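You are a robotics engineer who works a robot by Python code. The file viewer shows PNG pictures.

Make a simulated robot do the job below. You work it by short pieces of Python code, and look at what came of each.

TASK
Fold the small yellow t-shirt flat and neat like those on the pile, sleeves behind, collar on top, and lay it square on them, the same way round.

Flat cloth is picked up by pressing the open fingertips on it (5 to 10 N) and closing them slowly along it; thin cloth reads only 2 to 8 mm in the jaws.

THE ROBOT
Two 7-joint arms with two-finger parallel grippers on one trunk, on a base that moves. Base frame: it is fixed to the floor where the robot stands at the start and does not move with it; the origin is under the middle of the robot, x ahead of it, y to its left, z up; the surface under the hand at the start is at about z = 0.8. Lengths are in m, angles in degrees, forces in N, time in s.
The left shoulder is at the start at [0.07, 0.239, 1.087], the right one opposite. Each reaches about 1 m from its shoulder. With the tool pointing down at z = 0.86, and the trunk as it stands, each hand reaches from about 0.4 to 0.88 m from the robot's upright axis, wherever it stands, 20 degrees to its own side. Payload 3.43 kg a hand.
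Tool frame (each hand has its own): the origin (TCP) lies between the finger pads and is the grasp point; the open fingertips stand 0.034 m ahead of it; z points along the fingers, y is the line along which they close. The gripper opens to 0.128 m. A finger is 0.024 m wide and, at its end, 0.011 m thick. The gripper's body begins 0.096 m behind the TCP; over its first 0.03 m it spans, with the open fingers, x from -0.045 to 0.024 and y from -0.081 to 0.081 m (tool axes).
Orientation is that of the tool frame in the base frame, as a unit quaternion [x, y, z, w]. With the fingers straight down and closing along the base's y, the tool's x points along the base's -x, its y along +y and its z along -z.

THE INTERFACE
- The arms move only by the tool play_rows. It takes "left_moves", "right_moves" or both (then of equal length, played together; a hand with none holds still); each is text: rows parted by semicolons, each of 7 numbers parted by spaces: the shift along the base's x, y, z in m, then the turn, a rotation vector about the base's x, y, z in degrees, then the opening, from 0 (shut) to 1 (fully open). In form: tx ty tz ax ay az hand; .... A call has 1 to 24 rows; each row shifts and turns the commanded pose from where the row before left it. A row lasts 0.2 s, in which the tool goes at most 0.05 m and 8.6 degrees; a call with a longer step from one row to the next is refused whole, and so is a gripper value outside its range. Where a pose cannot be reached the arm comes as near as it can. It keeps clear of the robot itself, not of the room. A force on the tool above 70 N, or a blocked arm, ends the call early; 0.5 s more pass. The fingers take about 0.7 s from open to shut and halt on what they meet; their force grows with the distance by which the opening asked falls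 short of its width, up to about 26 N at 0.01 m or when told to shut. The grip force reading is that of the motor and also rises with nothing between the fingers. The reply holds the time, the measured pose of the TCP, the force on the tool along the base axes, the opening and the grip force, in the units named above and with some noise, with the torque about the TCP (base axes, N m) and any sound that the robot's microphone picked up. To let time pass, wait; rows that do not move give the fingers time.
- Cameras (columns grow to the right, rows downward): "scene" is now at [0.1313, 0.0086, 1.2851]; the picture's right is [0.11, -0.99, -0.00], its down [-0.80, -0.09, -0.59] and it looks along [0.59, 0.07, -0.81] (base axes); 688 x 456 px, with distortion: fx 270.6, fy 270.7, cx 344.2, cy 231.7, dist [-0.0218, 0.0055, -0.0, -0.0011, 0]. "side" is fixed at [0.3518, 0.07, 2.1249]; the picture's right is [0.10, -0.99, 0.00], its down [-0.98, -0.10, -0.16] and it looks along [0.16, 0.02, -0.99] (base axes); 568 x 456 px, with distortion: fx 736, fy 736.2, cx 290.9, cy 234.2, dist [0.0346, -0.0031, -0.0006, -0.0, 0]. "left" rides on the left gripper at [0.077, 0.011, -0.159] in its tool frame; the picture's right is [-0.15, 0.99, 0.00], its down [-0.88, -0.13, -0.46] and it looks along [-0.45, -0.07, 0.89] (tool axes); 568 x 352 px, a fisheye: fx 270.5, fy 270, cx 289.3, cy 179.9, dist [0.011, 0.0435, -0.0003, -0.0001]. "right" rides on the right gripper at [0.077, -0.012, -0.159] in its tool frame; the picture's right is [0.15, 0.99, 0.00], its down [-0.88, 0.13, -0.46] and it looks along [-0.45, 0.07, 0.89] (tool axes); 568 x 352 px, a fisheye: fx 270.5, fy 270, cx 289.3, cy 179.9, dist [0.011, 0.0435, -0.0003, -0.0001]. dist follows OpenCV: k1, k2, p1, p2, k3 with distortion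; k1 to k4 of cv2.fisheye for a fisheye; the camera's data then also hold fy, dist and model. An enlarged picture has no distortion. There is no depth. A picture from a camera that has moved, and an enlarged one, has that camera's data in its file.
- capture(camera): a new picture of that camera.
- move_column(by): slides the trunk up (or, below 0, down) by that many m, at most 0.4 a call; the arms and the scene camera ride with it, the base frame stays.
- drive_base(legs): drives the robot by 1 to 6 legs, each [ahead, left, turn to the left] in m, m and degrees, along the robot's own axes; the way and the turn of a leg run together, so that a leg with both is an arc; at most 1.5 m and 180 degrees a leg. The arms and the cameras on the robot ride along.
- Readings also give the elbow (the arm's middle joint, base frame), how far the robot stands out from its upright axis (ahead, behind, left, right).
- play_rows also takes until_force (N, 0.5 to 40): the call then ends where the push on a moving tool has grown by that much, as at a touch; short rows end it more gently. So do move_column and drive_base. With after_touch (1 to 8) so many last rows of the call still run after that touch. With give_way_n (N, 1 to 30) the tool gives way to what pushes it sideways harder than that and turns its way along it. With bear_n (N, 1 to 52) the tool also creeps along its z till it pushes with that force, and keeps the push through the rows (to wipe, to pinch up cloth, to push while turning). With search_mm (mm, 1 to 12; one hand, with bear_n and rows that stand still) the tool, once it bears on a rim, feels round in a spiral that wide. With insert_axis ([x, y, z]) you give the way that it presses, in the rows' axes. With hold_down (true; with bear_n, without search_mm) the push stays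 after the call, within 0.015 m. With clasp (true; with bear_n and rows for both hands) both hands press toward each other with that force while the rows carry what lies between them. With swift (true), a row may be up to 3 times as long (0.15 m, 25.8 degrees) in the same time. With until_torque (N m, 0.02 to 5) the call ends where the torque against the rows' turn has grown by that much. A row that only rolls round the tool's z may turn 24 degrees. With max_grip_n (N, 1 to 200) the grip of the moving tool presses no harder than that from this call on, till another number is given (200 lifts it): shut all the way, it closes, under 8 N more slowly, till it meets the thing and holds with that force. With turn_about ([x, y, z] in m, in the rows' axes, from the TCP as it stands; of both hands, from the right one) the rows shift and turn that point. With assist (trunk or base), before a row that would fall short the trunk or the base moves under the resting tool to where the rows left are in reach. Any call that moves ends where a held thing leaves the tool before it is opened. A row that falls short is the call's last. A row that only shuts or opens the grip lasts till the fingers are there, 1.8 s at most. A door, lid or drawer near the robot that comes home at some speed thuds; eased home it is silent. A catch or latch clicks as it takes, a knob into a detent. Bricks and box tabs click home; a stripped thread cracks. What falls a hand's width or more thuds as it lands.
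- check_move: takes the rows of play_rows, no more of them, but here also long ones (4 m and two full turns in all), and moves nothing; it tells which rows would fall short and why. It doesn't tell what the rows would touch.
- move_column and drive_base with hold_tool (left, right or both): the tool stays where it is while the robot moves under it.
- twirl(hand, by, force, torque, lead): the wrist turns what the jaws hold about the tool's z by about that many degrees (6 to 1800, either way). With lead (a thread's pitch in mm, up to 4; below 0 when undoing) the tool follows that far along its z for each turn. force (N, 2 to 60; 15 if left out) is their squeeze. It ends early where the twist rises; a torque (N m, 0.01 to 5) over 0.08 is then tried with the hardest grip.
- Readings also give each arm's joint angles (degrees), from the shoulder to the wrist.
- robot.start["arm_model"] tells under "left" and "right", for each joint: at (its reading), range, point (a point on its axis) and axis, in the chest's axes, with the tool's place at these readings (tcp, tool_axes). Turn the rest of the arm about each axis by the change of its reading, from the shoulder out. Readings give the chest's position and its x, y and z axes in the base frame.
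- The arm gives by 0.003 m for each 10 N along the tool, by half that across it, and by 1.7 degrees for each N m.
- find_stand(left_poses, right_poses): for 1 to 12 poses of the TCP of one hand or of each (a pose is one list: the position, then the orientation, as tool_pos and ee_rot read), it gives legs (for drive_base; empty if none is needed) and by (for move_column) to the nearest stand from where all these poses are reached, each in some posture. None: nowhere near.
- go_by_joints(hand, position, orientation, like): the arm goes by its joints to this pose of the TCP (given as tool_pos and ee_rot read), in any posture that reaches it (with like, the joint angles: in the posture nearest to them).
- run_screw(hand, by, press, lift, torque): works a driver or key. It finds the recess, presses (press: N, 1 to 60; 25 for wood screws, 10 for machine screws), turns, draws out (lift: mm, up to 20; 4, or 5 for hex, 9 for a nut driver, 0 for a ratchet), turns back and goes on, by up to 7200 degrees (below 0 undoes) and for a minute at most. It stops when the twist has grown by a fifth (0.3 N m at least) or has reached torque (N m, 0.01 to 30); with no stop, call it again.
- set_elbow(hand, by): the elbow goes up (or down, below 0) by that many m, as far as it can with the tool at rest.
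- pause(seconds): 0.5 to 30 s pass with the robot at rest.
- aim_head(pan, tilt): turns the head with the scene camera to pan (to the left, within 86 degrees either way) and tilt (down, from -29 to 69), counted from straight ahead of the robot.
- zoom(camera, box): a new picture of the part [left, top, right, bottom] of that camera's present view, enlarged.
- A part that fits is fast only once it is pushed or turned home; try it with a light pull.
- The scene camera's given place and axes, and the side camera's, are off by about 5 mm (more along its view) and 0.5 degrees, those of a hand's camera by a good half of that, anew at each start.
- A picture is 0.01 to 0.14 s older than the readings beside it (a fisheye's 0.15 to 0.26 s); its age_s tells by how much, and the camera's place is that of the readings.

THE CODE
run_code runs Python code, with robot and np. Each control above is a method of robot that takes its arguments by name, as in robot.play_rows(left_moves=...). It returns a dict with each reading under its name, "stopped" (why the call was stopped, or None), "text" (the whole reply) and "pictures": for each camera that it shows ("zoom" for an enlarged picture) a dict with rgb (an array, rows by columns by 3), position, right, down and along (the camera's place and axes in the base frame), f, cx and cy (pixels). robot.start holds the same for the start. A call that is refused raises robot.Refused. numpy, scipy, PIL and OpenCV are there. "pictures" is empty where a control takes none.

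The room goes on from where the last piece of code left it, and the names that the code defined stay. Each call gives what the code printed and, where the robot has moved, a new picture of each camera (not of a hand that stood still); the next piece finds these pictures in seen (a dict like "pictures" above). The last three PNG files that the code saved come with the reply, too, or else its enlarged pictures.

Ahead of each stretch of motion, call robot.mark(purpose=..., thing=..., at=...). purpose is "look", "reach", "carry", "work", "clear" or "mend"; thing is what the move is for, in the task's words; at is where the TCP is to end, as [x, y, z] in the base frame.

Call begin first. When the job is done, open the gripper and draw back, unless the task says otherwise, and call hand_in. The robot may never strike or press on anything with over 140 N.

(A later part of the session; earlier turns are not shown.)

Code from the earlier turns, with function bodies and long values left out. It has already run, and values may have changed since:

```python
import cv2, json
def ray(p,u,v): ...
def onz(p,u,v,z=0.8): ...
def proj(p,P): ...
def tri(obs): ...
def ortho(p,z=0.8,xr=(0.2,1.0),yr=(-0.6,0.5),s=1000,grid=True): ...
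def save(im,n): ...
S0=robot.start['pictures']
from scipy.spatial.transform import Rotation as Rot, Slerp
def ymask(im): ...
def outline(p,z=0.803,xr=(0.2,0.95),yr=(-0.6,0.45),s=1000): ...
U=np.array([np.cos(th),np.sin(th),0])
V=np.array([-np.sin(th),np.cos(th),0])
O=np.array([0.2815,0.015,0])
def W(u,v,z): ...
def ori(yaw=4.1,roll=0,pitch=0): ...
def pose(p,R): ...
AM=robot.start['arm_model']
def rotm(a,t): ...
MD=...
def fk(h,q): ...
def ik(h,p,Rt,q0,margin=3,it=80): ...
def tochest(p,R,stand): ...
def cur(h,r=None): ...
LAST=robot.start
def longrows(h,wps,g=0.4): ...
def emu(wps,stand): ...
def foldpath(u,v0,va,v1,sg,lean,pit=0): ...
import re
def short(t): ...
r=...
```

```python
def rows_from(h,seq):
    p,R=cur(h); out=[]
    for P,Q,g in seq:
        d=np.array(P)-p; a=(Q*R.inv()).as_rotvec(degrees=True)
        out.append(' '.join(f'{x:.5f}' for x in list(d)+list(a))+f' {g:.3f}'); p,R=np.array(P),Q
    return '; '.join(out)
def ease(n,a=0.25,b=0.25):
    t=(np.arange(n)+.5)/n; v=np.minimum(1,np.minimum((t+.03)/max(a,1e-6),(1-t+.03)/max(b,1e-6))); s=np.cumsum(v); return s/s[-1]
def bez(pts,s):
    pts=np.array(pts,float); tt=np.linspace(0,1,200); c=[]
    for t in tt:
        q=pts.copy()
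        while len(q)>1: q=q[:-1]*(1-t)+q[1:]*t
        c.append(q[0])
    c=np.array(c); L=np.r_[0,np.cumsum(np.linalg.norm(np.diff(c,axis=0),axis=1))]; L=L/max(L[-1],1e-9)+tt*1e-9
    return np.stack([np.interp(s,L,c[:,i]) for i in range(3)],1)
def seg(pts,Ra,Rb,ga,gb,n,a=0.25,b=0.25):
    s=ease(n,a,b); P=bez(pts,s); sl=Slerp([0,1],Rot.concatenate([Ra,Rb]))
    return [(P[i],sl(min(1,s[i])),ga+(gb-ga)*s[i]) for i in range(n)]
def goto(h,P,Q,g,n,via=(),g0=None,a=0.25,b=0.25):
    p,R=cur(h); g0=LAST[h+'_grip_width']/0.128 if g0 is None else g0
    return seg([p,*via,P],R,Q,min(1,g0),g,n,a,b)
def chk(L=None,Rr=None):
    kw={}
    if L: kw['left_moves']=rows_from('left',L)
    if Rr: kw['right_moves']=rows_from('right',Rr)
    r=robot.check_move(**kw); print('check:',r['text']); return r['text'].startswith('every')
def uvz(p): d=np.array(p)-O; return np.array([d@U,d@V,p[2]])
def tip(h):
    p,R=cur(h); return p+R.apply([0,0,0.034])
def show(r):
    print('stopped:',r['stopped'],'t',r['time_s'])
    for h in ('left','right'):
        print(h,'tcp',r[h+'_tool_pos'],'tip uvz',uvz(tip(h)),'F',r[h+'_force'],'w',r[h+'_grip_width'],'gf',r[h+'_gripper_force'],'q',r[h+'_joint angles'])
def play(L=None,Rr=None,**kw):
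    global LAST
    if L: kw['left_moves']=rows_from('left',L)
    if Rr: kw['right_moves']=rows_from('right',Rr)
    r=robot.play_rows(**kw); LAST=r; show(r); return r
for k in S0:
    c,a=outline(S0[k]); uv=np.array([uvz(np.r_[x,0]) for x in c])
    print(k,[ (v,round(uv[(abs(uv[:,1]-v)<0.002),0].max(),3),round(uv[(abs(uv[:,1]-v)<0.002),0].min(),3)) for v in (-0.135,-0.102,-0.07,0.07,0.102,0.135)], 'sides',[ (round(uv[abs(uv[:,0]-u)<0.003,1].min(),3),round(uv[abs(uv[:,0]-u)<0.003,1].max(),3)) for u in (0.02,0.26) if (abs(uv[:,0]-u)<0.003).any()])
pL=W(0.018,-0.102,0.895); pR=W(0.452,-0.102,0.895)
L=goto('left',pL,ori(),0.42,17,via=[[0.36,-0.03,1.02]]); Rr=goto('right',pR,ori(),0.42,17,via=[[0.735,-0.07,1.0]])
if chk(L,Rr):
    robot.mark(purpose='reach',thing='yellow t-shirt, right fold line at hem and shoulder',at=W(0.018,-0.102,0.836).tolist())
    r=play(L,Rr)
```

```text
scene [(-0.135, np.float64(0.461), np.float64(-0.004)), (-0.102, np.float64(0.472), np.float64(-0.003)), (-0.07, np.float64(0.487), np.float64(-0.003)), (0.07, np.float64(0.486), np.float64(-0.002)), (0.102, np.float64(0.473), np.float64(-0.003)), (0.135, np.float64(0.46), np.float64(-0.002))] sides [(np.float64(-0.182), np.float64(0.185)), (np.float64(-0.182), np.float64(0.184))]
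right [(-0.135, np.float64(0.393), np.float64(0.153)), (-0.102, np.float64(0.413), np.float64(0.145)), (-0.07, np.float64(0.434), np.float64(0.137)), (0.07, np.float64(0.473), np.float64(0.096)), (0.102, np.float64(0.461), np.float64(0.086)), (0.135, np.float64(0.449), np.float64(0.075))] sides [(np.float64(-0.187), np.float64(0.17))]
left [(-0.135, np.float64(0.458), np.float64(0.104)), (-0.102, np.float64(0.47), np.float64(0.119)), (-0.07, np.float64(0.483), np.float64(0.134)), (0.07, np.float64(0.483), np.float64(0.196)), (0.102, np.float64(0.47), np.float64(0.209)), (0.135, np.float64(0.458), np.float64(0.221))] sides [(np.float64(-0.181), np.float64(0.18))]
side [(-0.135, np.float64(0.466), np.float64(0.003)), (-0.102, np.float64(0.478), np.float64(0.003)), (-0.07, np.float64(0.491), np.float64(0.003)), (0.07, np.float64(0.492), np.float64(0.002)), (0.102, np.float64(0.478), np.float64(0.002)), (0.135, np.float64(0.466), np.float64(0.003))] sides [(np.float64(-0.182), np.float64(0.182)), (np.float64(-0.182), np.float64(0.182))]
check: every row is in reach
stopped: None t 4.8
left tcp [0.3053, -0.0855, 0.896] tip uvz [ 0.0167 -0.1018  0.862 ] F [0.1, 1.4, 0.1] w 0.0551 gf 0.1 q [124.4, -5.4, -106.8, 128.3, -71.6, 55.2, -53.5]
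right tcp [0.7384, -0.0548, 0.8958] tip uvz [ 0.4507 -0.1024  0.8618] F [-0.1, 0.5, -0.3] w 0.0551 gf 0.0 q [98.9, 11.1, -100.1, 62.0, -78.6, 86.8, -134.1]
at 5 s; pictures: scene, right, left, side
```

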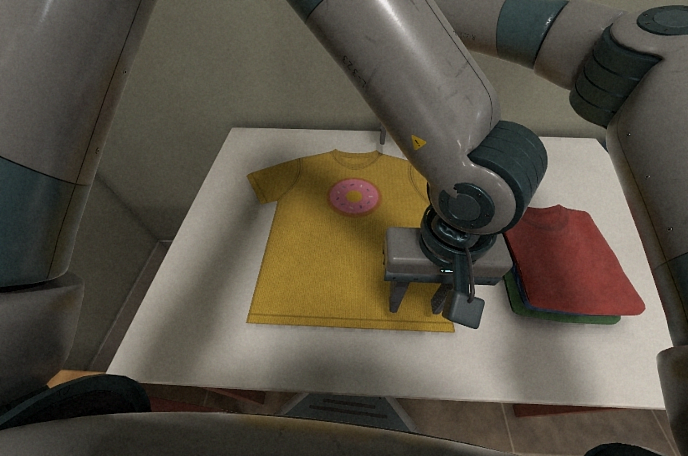

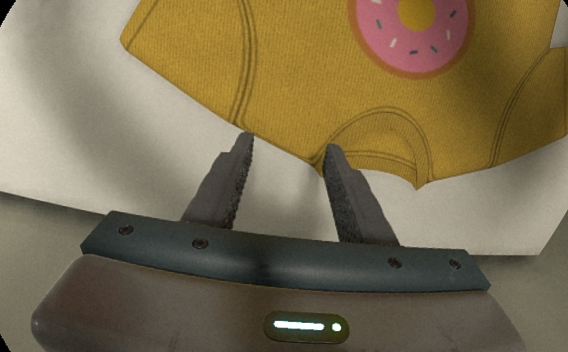

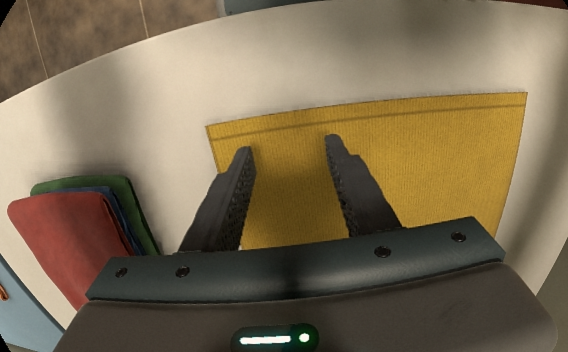

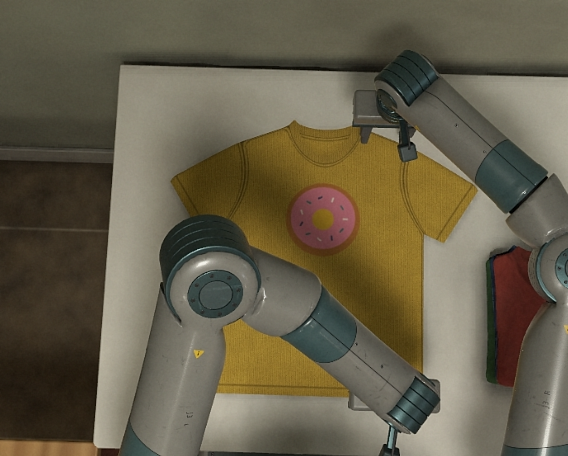

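```python
def orthoUV(p,z,ur,vr,s=3000,step=0.02):
    H=int((ur[1]-ur[0])*s);Wd=int((vr[1]-vr[0])*s)
    us=ur[1]-(np.arange(H)+.5)/s; vs=vr[1]-(np.arange(Wd)+.5)/s
    A,B=np.meshgrid(us,vs,indexing='ij')
    P=O+A.ravel()[:,None]*U+B.ravel()[:,None]*V+np.array([0,0,z])
    uv=proj(p,P).reshape(H,Wd,2).astype(np.float32)
    im=cv2.remap(p['rgb'],uv[...,0],uv[...,1],cv2.INTER_CUBIC)
    if step:
        ov=im.copy()
        for x in np.arange(np.ceil(ur[0]/step)*step,ur[1],step):
            r=int((ur[1]-x)*s); cv2.line(ov,(0,r),(Wd,r),(0,255,255),1)
            for I in (im,ov): cv2.putText(I,f'{x:.2f}',(2,r-2),0,0.4,(0,0,255),1)
        for y in np.arange(np.ceil(vr[0]/step)*step,vr[1],step):
            c=int((vr[1]-y)*s); cv2.line(ov,(c,0),(c,H),(0,255,255),1)
            for I in (im,ov): cv2.putText(I,f'{y:.2f}',(c+2,12),0,0.4,(0,0,255),1)
        im=cv2.addWeighted(im,0.75,ov,0.25,0)
    return im
def prints(im,ur,vr,s,u,v,w,along='v'):
    for sg in (1,-1):
        if along=='v': a=(u-0.012,v+sg*w/2);b=(u+0.012,v+sg*(w/2+0.011))
        else: a=(u+sg*w/2,v-0.012);b=(u+sg*(w/2+0.011),v+0.012)
        f=lambda q:(int((vr[1]-q[1])*s),int((ur[1]-q[0])*s))
        cv2.rectangle(im,f(a),f(b),(255,0,0),1)
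    return im
S1=dict(seen)
a=prints(orthoUV(S1['left'],0.803,(-0.05,0.1),(-0.22,0.22),2400),(-0.05,0.1),(-0.22,0.22),2400,0.018,-0.102,0.055)
b=prints(orthoUV(S1['right'],0.803,(0.33,0.53),(-0.30,0.14),2400),(0.33,0.53),(-0.30,0.14),2400,0.452,-0.102,0.055)
save(np.vstack([b,a]),'o.png')
print('collar tip R',tri([(S1['right'],322,177),(S0['side'],357.5,121.5),(S0['scene'],378,150)]))
print('sleeve tip R',tri([(S1['right'],120,40),(S0['right'],285,130),(S0['scene'],465,182)]))
print('hemR',tri([(S1['left'],205.5,126),(S0['scene'],455,332),(S0['side'],423,399.5)]))
print('hemL',tri([(S1['left'],527.5,92.5),(S0['scene'],247,322.5),(S0['side'],215,393)]))
```

```text
collar tip R (array([ 0.7842, -0.011 ,  0.8011]), [0.0048, 0.0047, 0.003])
sleeve tip R (array([ 0.6735, -0.2402,  0.8045]), [0.0017, 0.0011, 0.0015])
hemR (array([ 0.2948, -0.1725,  0.7874]), [0.0007, 0.0013, 0.0013])
hemL (array([0.2664, 0.197 , 0.802 ]), [0.0014, 0.0019, 0.003])
at 5 s; pictures: o.png
```

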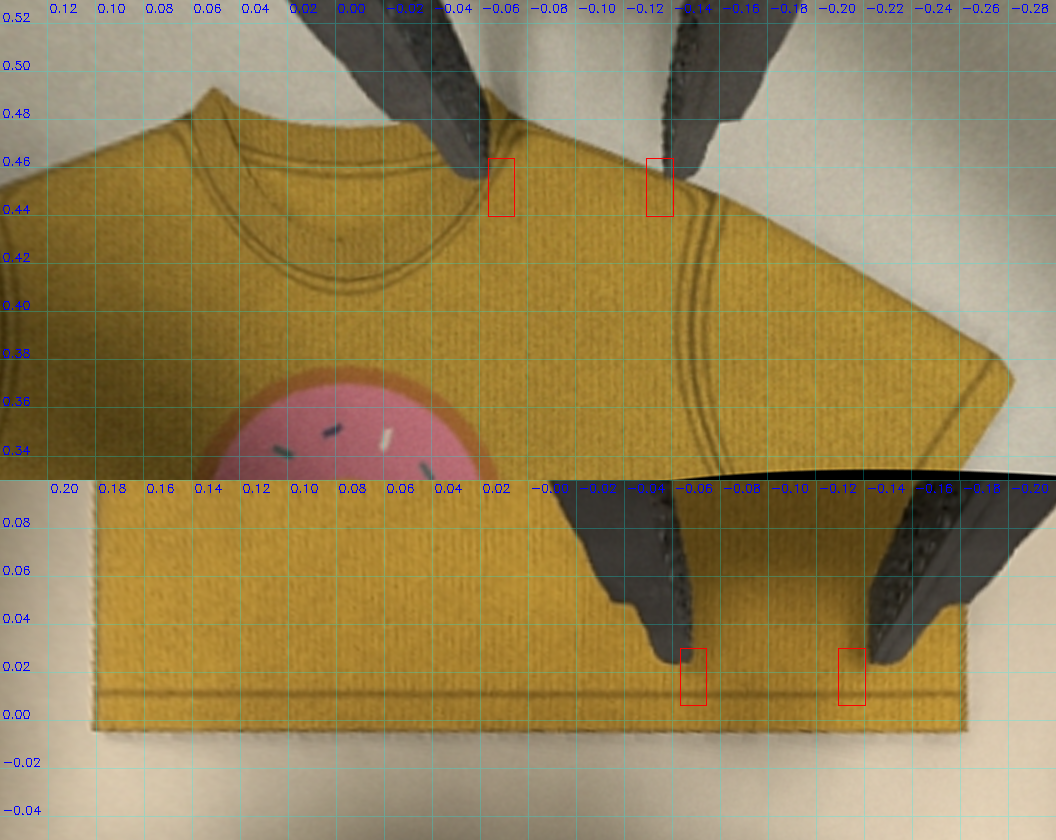

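```python
uH,uS=0.015,0.446
gL=W(uH,-0.103,0.846); gR=W(uS,-0.105,0.846)
r=play(goto('left',gL,ori(),0.42,4,g0=0.42),goto('right',gR,ori(),0.42,4,g0=0.42))
def still(gs): return '; '.join(f'0 0 0 0 0 0 {g:.3f}' for g in gs)
def raw(**kw):
    global LAST
    r=robot.play_rows(**kw); LAST=r; show(r); return r
r=raw(left_moves=still([0.42]*5),right_moves=still([0.42]*5),bear_n=7)
print(r['text'])
```

```text
stopped: None t 6.1
left tcp [0.3038, -0.0863, 0.8461] tip uvz [ 0.015  -0.1028  0.8121] F [-0.2, 0.6, 0.0] w 0.0551 gf 0.0 q [121.4, -8.9, -112.7, 129.0, -79.7, 50.3, -47.7]
right tcp [0.7336, -0.0581, 0.8468] tip uvz [ 0.4459 -0.1052  0.8128] F [0.2, 0.7, 0.4] w 0.0551 gf 0.0 q [96.0, 12.2, -102.4, 65.0, -80.4, 82.2, -132.8]
stopped: None t 7.8
left tcp [0.3031, -0.0868, 0.8367] tip uvz [ 0.0143 -0.1032  0.8027] F [-0.6, 1.3, 3.0] w 0.0521 gf 0.1 q [120.4, -9.6, -113.8, 128.8, -81.1, 50.0, -46.9]
right tcp [0.7337, -0.0575, 0.836] tip uvz [ 0.4461 -0.1047  0.802 ] F [-0.5, -0.7, 8.2] w 0.0521 gf 0.2 q [95.1, 12.0, -102.5, 64.5, -80.9, 81.5, -133.1]
time_s: 7.8
left_tool_pos: [0.3031, -0.0868, 0.8367]
left_ee_rot: [-0.038, 0.999, -0.001, 0.0]
left_force: [-0.6, 1.3, 3.0]
left_mean force: [-0.16, 0.77, 1.12]
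left_wrist_torque: [0.0, -0.05, -0.01]
left_grip_width: 0.0521
left_gripper_force: 0.1
left_joint angles: [120.4, -9.6, -113.8, 128.8, -81.1, 50.0, -46.9]
left_elbow: [0.437, 0.139, 1.287]
right_tool_pos: [0.7337, -0.0575, 0.836]
right_ee_rot: [-0.038, 0.999, 0.0, 0.003]
right_force: [-0.5, -0.7, 8.2]
right_mean force: [-0.03, 0.1, 2.94]
right_wrist_torque: [-0.06, 0.0, 0.01]
right_grip_width: 0.0521
right_gripper_force: 0.2
right_joint angles: [95.1, 12.0, -102.5, 64.5, -80.9, 81.5, -133.1]
right_elbow: [0.495, -0.298, 1.117]
left joints allow a turn about the tool's z of: [120.0, -130.0]
right joints allow a turn about the tool's z of: [320.0, -30.0]
trunk travel left (down, up): [-0.567, 0.373]
robot x, y, heading: [-0.0027, -0.0019, 0.1]
stands out: [0.79, 0.3, 0.31, 0.38]
chest position: [0.0037, -0.0007, 1.0865]
chest axes: [[1.0, -0.0001, -0.0034], [0.0001, 1.0, 0.0006], [0.0034, -0.0006, 1.0]]
head pan, tilt: [6.5, 53.4]
at 8 s; pictures: scene, right, left, side
```

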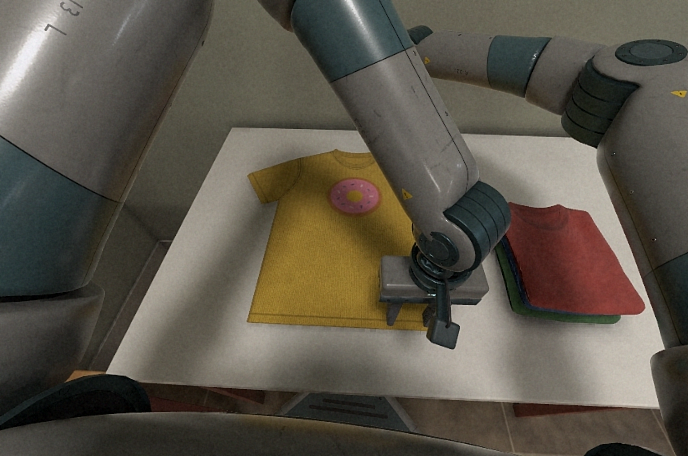

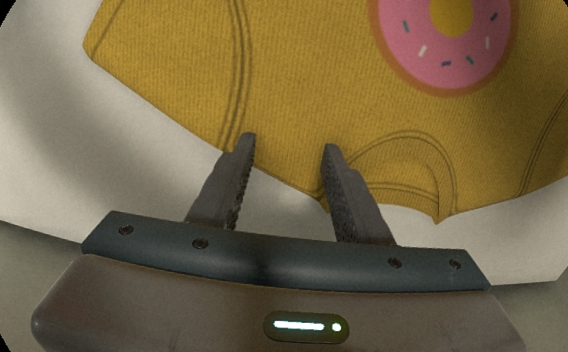

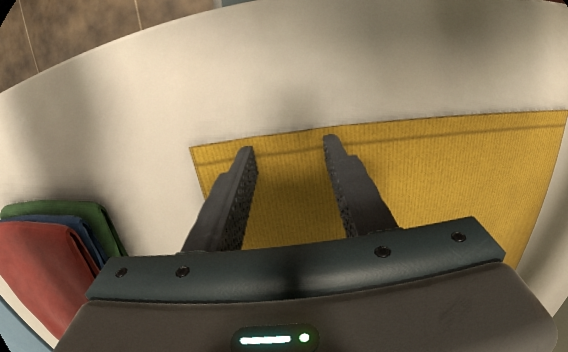

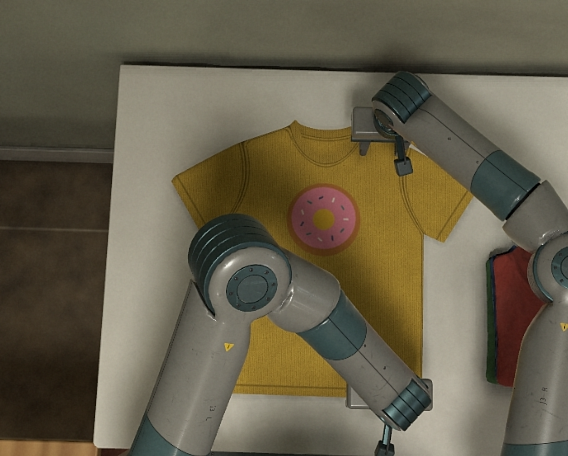

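```python
gs=[0.405]*3+list(np.linspace(0.365,0,10))+[0,0]
r=raw(left_moves=still(gs),right_moves=still(gs),bear_n=7.5)
a=robot.zoom(camera='left',box=[170,70,400,260])['pictures']['zoom']['rgb']
b=robot.zoom(camera='right',box=[170,70,400,260])['pictures']['zoom']['rgb']
save(a,'zl.png');save(b,'zr.png')
```

```text
stopped: None t 20.2
left tcp [0.3035, -0.0871, 0.8365] tip uvz [ 0.0145 -0.1035  0.8025] F [0.3, 0.4, 5.5] w 0.0046 gf 26.2 q [120.1, -9.4, -113.7, 128.7, -81.1, 50.1, -47.0]
right tcp [0.7334, -0.0573, 0.8362] tip uvz [ 0.4458 -0.1044  0.8022] F [-0.4, 0.0, 7.2] w 0.0042 gf 26.3 q [95.0, 12.1, -102.3, 64.6, -81.0, 81.6, -133.1]
at 20 s; pictures: scene, right, left, side, zl.png, zr.png
```

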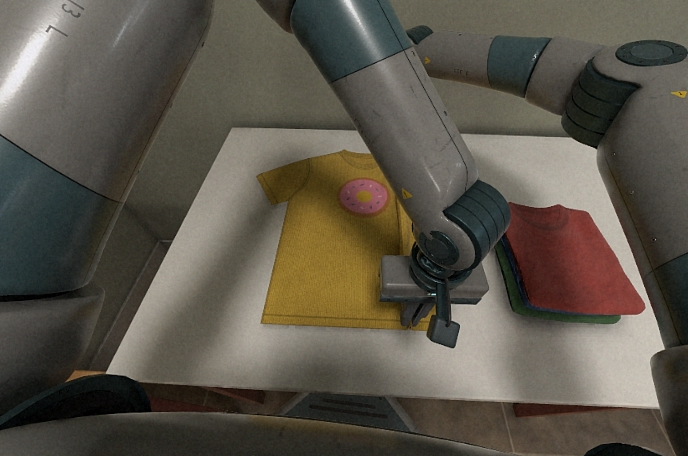

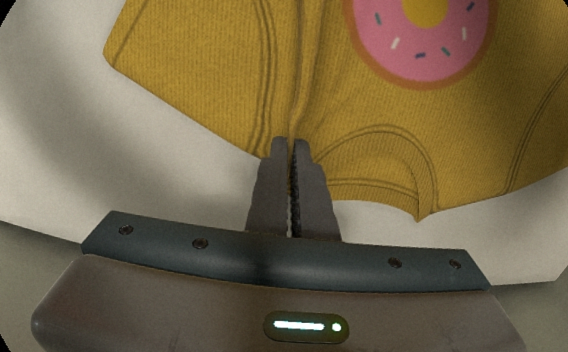

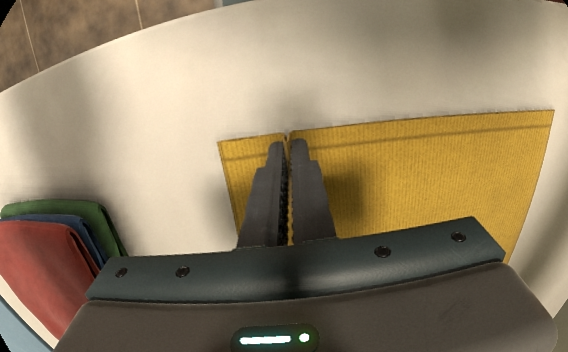

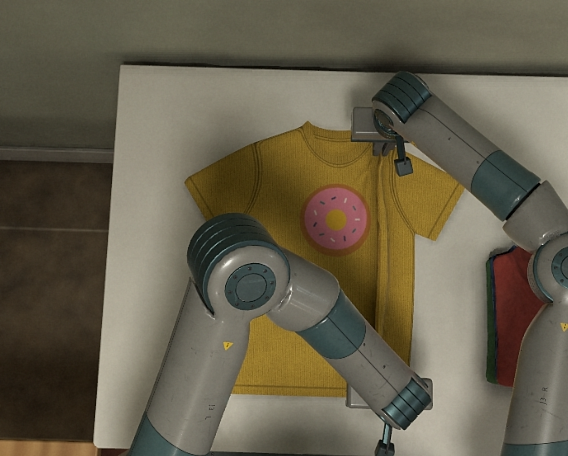

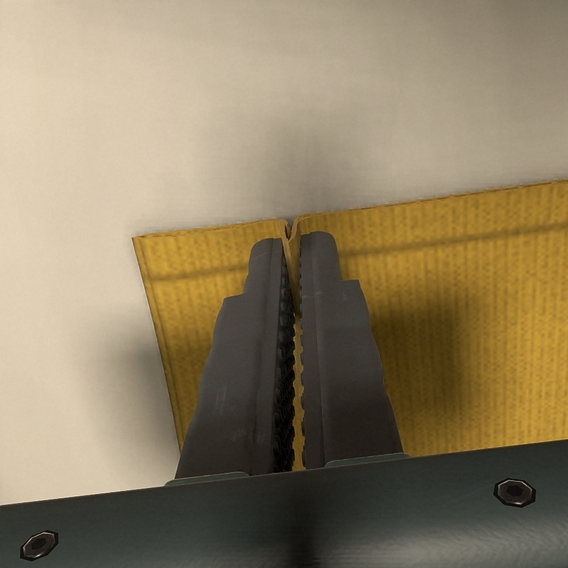

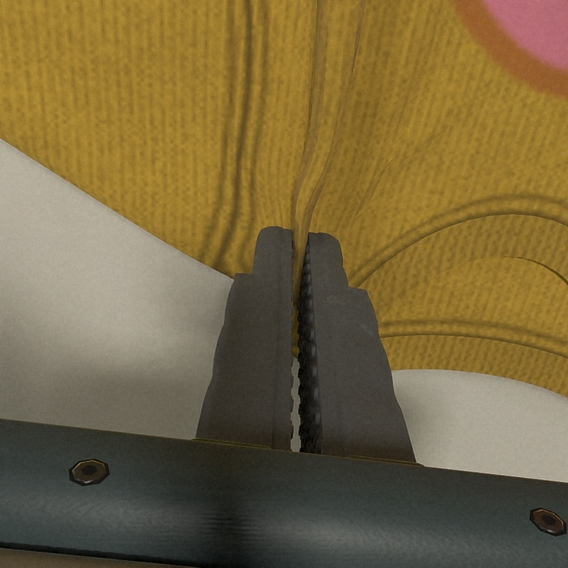

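```python
def T(u,v,z,R,g): return (W(u,v,z)-R.apply([0,0,0.034]),R,g)
def tpath(pts,rolls,pitches,n,g=0.0,a=0.25,b=0.25,yaw=4.1):
    s=ease(n,a,b); P=bez(pts,s)
    return [T(*P[i],ori(yaw,np.interp(s[i],np.linspace(0,1,len(rolls)),rolls),np.interp(s[i],np.linspace(0,1,len(pitches)),pitches)),g) for i in range(n)]
def both(near,far,Pn,Pf): return {'L':Pn if near=='left' else Pf,'Rr':Pf if near=='left' else Pn}
Ln=tpath([[0.0145,-0.1035,0.8025],[0.013,-0.095,0.85],[0.013,0.045,0.98]],[0,0],[0,0],11)
Rf=tpath([[0.4458,-0.1044,0.8022],[0.4475,-0.096,0.85],[0.4475,0.044,0.98]],[0,0],[0,0],11)
Ln2=tpath([[0.013,0.045,0.98],[0.013,-0.06,0.88],[0.013,-0.09,0.815]],[0,25],[0,0],11)
Rf2=tpath([[0.4475,0.044,0.98],[0.4475,-0.061,0.88],[0.4475,-0.091,0.815]],[0,25],[0,0],11)
if chk(Ln+Ln2,Rf+Rf2):
    robot.mark(purpose='work',thing='yellow t-shirt: fold right side and sleeve behind',at=Ln2[-1][0].tolist())
    r=play(Ln,Rf)
```

```text
check: every row is in reach
stopped: None t 23.8
left tcp [0.2909, 0.0614, 1.0113] tip uvz [0.0127 0.0455 0.9773] F [0.8, 0.6, -1.2] w 0.0046 gf 26.3 q [135.1, 21.4, -98.3, 141.9, -54.6, 64.9, -66.3]
right tcp [0.7256, 0.0924, 1.0103] tip uvz [0.4483 0.0455 0.9763] F [-0.6, 0.0, -0.2] w 0.0042 gf 25.5 q [105.8, -10.6, -95.7, 35.7, -73.8, 97.6, -137.4]
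at 24 s; pictures: scene, right, left, side
```

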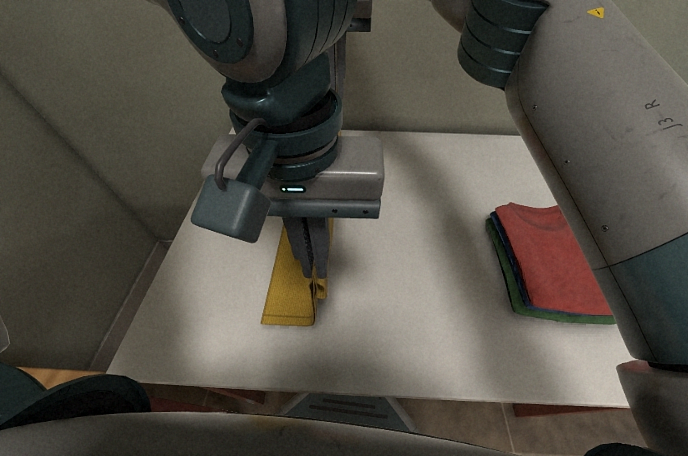

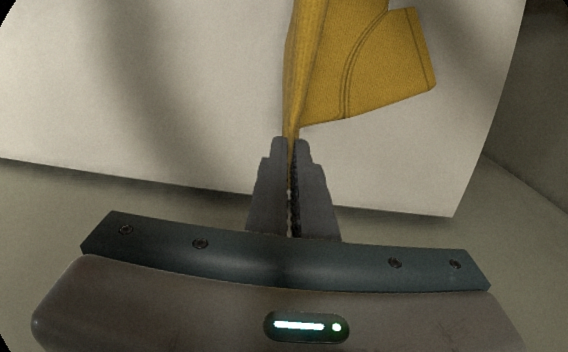

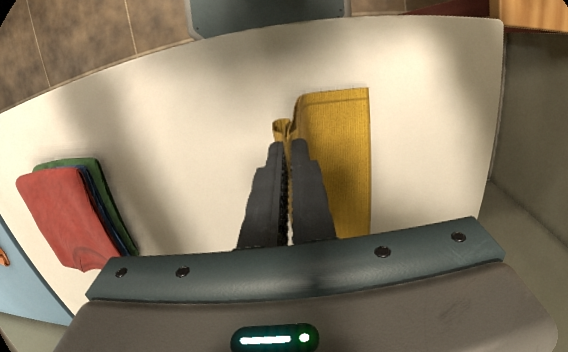

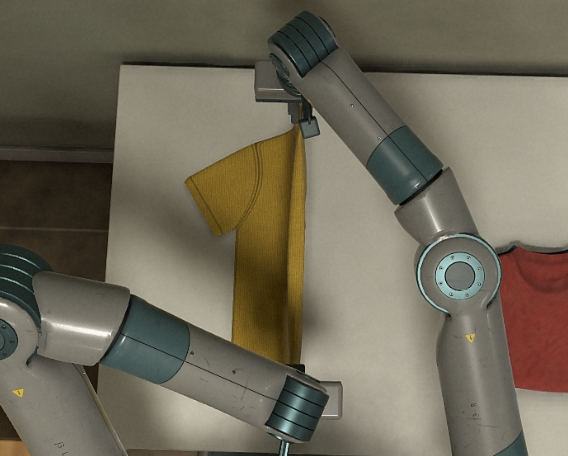

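```python
def zz(cam,box,name=None):
    p=robot.zoom(camera=cam,box=box)['pictures']['zoom']
    if name: save(p['rgb'],name)
    return p
S2=dict(seen)
za=zz('scene',[255,210,375,335],'za.png'); zb=zz('right',[230,0,400,150],'zb.png'); zc=zz('left',[240,75,350,170],'zc.png')
```

```text
at 24 s; pictures: za.png, zb.png, zc.png
```

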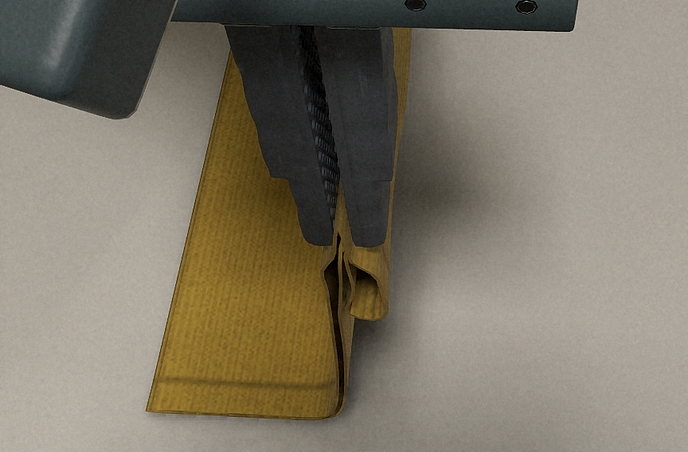

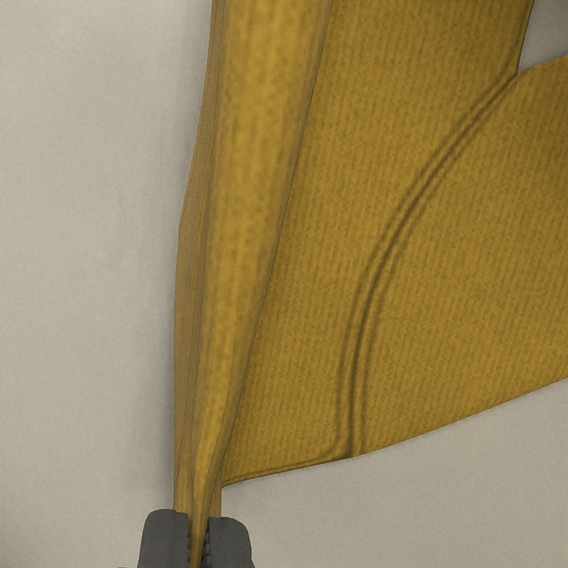

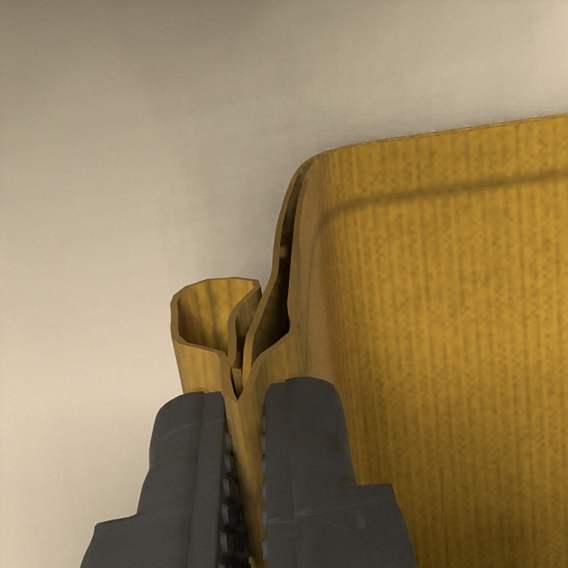

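```python
def laydown(u,dv,lean,vend,n=13):
    return tpath([[u,0.0455,0.977],[u,-0.01+dv,0.945],[u,-0.075+dv,0.85],[u,vend+dv,0.813]],[0,lean*0.45,lean],[0,0],n,a=0.2,b=0.35)
for lean in (30,25,20):
  for vend in (-0.135,):
    A=laydown(0.013,0,lean,vend); B=laydown(0.4475,-0.001,lean,vend)
    A2=tpath([[0.013,vend,0.813],[0.013,vend-0.015,0.845],[0.013,vend,0.88]],[lean,lean,10],[0,0],4,g=0.25)
    B2=tpath([[0.4475,vend,0.813],[0.4475,vend-0.015,0.845],[0.4475,vend,0.88]],[lean,lean,10],[0,0],4,g=0.25)
    print(lean,vend); chk(A+A2,B+B2)
print(np.array([uvz(p+R.apply([0,0,0.034])) for p,R,g in A]))
```

```text
30 -0.135
check: left hand would fall short: row 14, 15 (row 14: the arm would meet the other arm; short by 0.011 m and 0.0 degrees; the last pose is in reach with the trunk moved by 0.1 m; with assist the robot looks for a place from which the rows are in reach)
25 -0.135
check: every row is in reach
20 -0.135
check: every row is in reach
[[ 0.013   0.0385  0.9727]
 [ 0.013   0.0244  0.9624]
 [ 0.013   0.0062  0.9467]
 [ 0.013  -0.0111  0.93  ]
 [ 0.013  -0.0279  0.9128]
 [ 0.013  -0.0445  0.8953]
 [ 0.013  -0.0611  0.8779]
 [ 0.013  -0.0779  0.8608]
 [ 0.013  -0.0953  0.8441]
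 [ 0.013  -0.1108  0.8306]
 [ 0.013  -0.1228  0.8212]
 [ 0.013  -0.131   0.8155]
 [ 0.013  -0.135   0.813 ]]
at 24 s; pictures: scene, side
```

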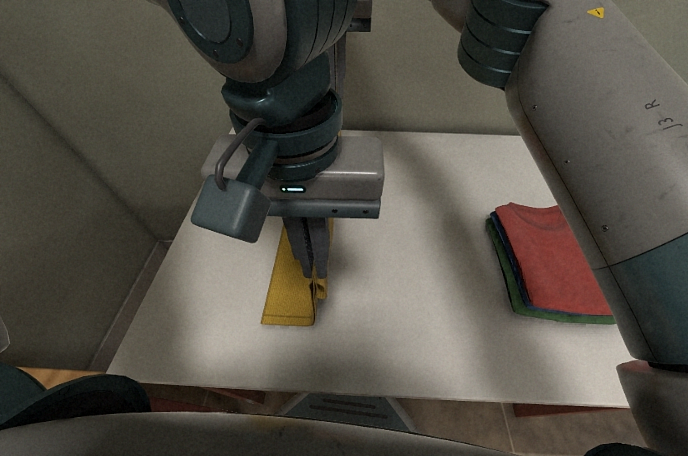

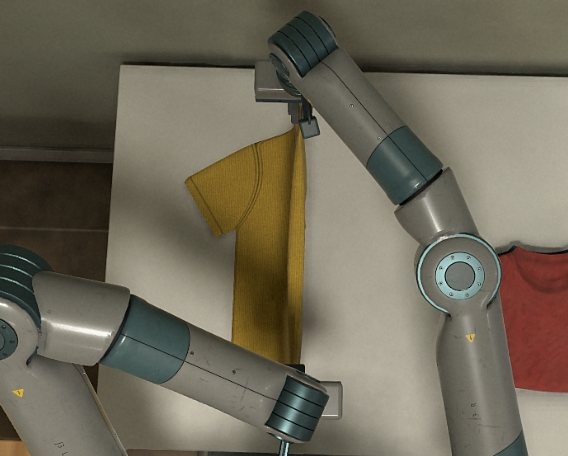

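```python
A=laydown(0.013,0,25,-0.135,14); B=laydown(0.4475,-0.001,25,-0.135,14)
robot.mark(purpose='work',thing='yellow t-shirt: fold right side and sleeve behind',at=A[-1][0].tolist())
r=play(A,B)
zb=zz('right',[150,0,450,200],'zb.png'); zc=zz('left',[220,70,400,200],'zc.png')
```

```text
stopped: None t 29.0
left tcp [0.305, -0.1332, 0.844] tip uvz [ 0.0129 -0.135   0.8133] F [0.2, 0.7, 0.3] w 0.0046 gf 26.1 q [99.7, -20.6, -100.6, 103.8, -69.7, 95.0, -54.7]
right tcp [0.7382, -0.1051, 0.8436] tip uvz [ 0.4468 -0.1381  0.8128] F [1.2, 1.8, -0.9] w 0.0042 gf 26.0 q [87.9, 26.5, -90.1, 68.0, -71.1, 73.5, -145.9]
at 29 s; pictures: scene, right, left, side, zb.png, zc.png
```

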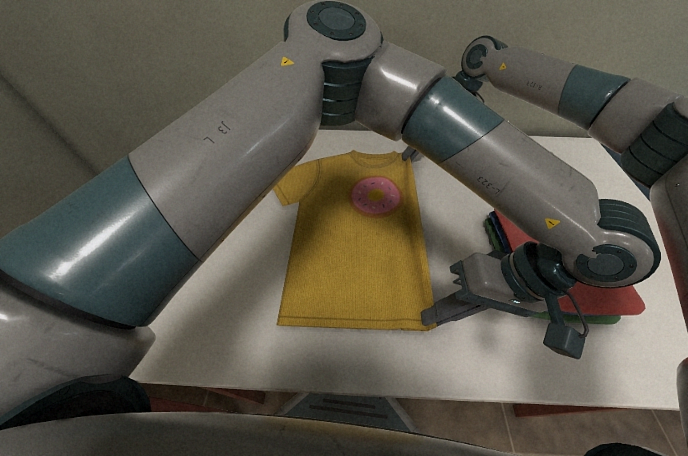

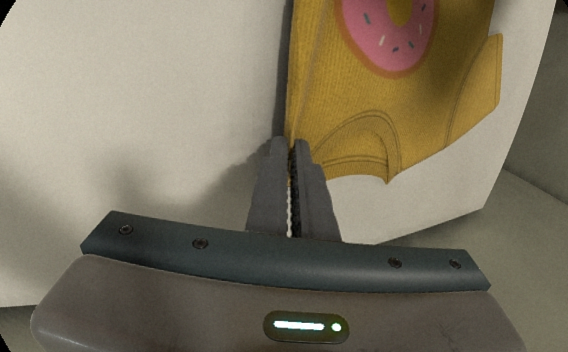

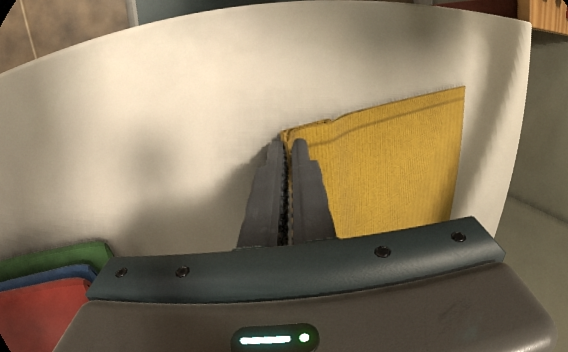

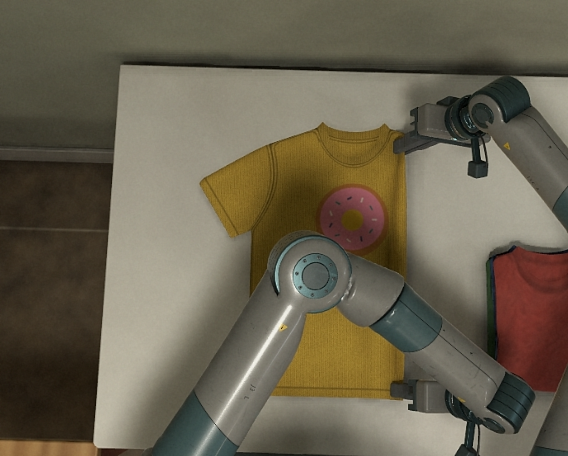

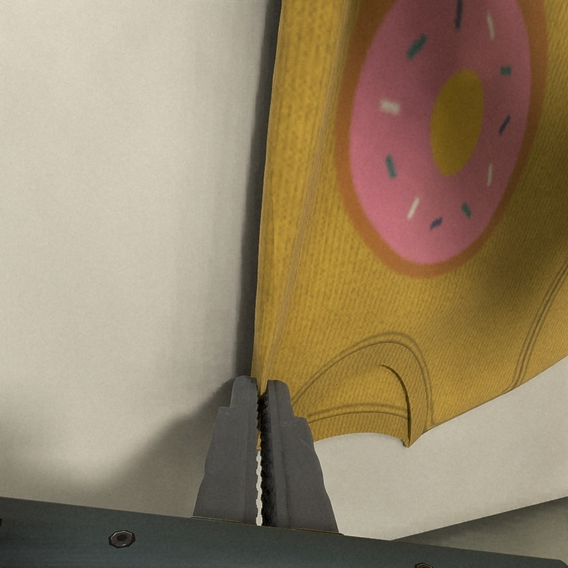

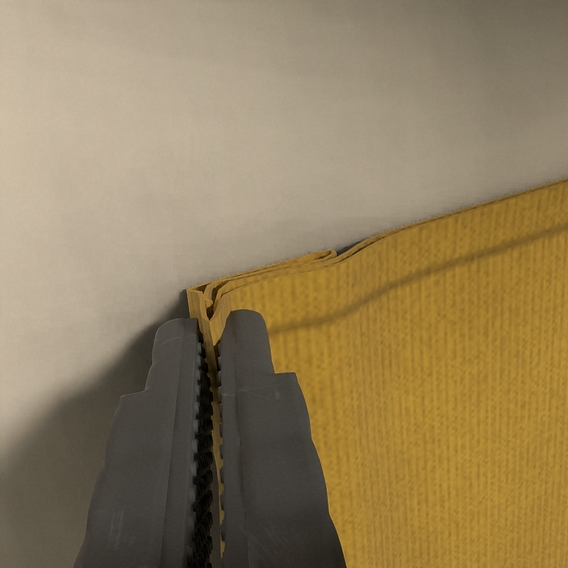

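```python
def release(u,v0,sg,lean,z0=0.813):
    return [T(u,v0+sg*0.003,z0+0.001,ori(roll=-sg*lean),0.14),T(u,v0+sg*0.007,z0+0.003,ori(roll=-sg*lean),0.26),
            T(u,v0+sg*0.012,z0+0.007,ori(roll=-sg*(lean-1)),0.26),T(u,v0+sg*0.020,z0+0.018,ori(roll=-sg*(lean-5)),0.26),T(u,v0+sg*0.026,z0+0.038,ori(roll=-sg*(lean-9)),0.26)]
A=release(0.013,-0.135,-1,25); B=release(0.447,-0.138,-1,25)
A+=seg([A[-1][0],W(0.02,-0.15,0.97),W(0.12,0.2,0.97),W(0.446,0.048,0.895)],A[-1][1],ori(),0.26,0.42,19,a=0.1,b=0.25)
B+=seg([B[-1][0],W(0.43,-0.2,0.98),W(0.08,-0.25,0.98),W(0.015,0.048,0.895)],B[-1][1],ori(),0.26,0.42,19,a=0.1,b=0.25)
print(min(np.linalg.norm(a[0]-b[0]) for a,b in zip(A,B)),max(np.linalg.norm(np.diff([a[0] for a in A],axis=0),axis=1)),max(np.linalg.norm(np.diff([a[0] for a in B],axis=0),axis=1)))
ok=chk(A,B)
```

```text
0.21687155214199969 0.035371929689369426 0.03487572681513268
check: every row is in reach
at 29 s; pictures: scene, side
```

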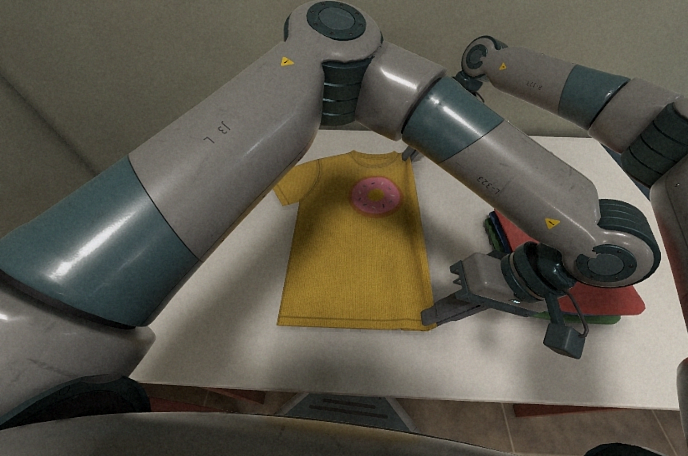

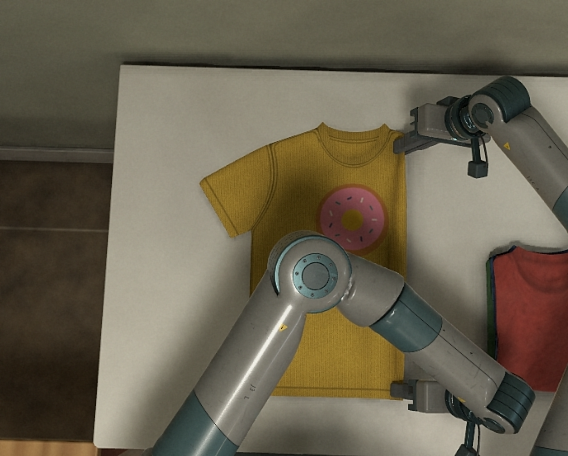

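```python
robot.mark(purpose='clear',thing='yellow t-shirt, right fold',at=A[4][0].tolist())
r=play(A[:5],B[:5])
```

```text
stopped: None t 31.0
left tcp [0.307, -0.1539, 0.8837] tip uvz [ 0.0134 -0.1608  0.8511] F [-0.5, 0.8, -0.3] w 0.0334 gf 0.1 q [102.4, -17.8, -94.1, 106.5, -71.4, 92.3, -53.4]
right tcp [0.7399, -0.1262, 0.8842] tip uvz [ 0.4473 -0.1643  0.8515] F [0.7, 0.8, -0.6] w 0.0331 gf 0.2 q [93.8, 25.5, -92.8, 68.6, -74.3, 79.9, -141.9]
at 31 s; pictures: scene, right, left, side
```

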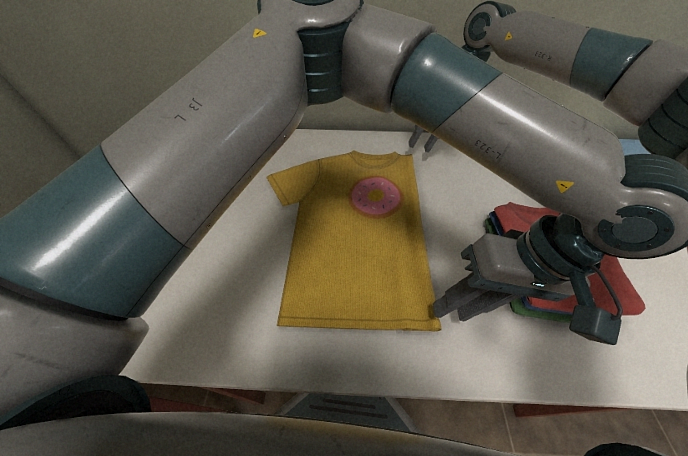

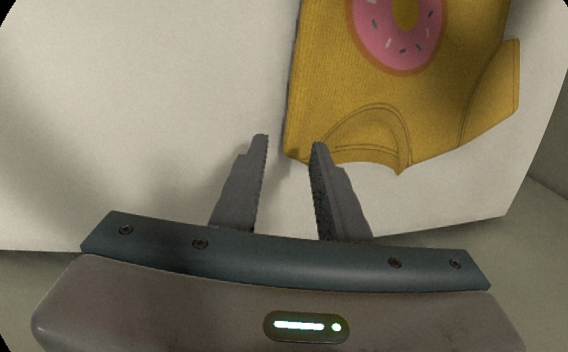

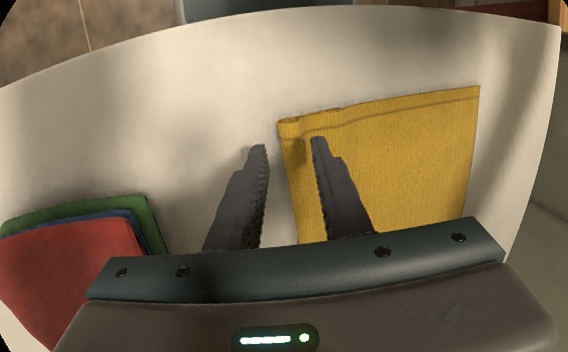

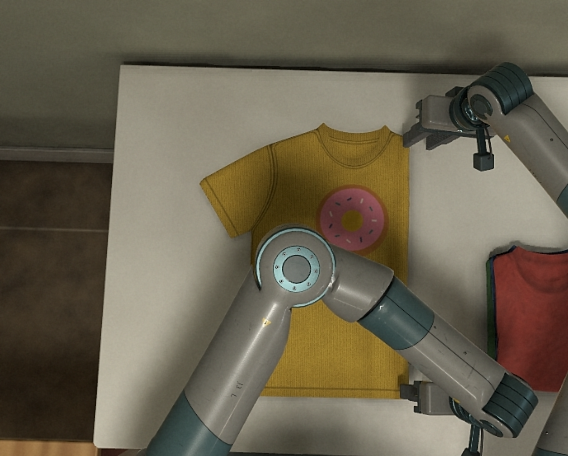

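```python
S3=dict(seen)
A2=seg([cur('left')[0],W(0.02,-0.13,0.97),W(0.12,0.2,0.97),W(0.444,0.048,0.895)],cur('left')[1],ori(),0.26,0.42,17,a=0.2,b=0.25)
B2=seg([cur('right')[0],W(0.43,-0.2,0.98),W(0.08,-0.25,0.98),W(0.013,0.048,0.895)],cur('right')[1],ori(),0.26,0.42,17,a=0.2,b=0.25)
if chk(A2,B2):
    robot.mark(purpose='reach',thing='yellow t-shirt, left fold line at hem and shoulder',at=W(0.444,0.048,0.836).tolist())
    r=play(A2,B2)
    P=r['pictures']; print(P.keys())
```

```text
check: every row is in reach
stopped: None t 35.9
left tcp [0.7215, 0.0944, 0.8952] tip uvz [0.4443 0.0475 0.8612] F [-0.4, 0.3, 0.0] w 0.0536 gf 0.1 q [94.1, 18.0, -89.7, 70.3, -86.7, 92.6, -123.6]
right tcp [0.2917, 0.0645, 0.8947] tip uvz [0.0136 0.0487 0.8607] F [0.3, -0.1, 0.1] w 0.0521 gf 0.1 q [109.1, -0.6, -95.3, 132.8, -79.4, 73.2, -53.2]
dict_keys([])
at 36 s; pictures: scene, right, left, side
```

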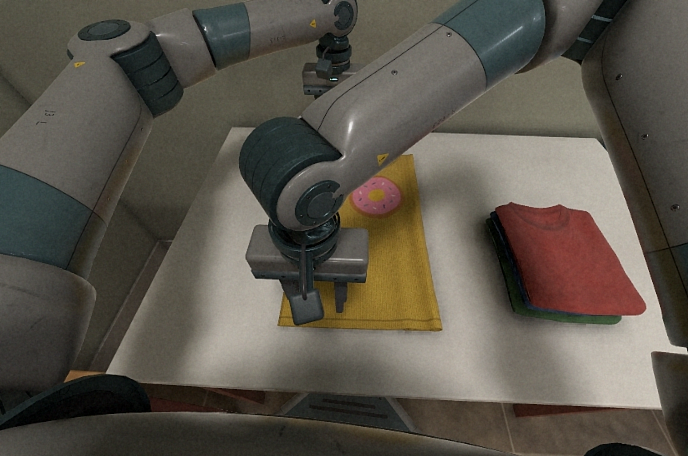

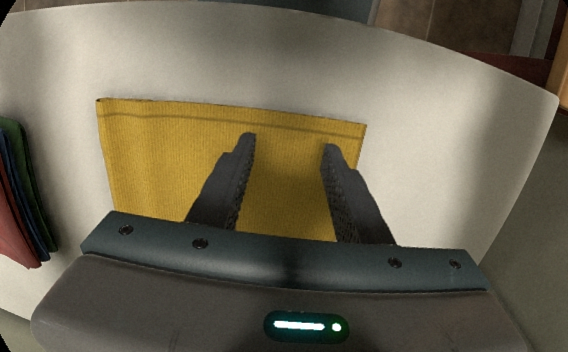

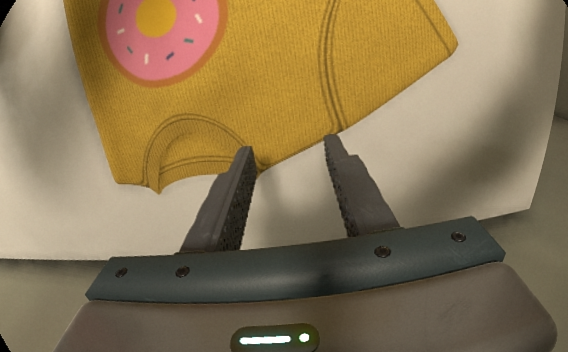

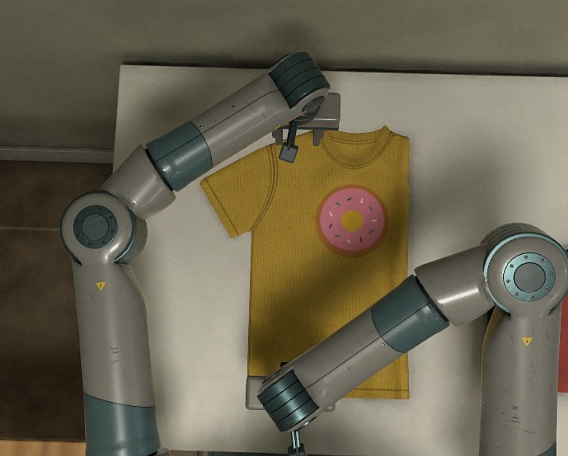

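```python
S4=dict(seen)
vr=(-0.2,0.26)
a=prints(orthoUV(S4['right'],0.803,(-0.05,0.1),vr,2400),(-0.05,0.1),vr,2400,0.013,0.048,0.053)
b=prints(orthoUV(S4['left'],0.804,(0.3,0.53),vr,2400),(0.3,0.53),vr,2400,0.444,0.048,0.053)
save(np.vstack([b,a]),'o.png')
zs=zz('side',[180,110,440,410])
save(orthoUV(zs,0.804,(-0.04,0.52),(-0.22,0.28),1800),'o2.png')
```

```text
at 36 s; pictures: o.png, o2.png
```

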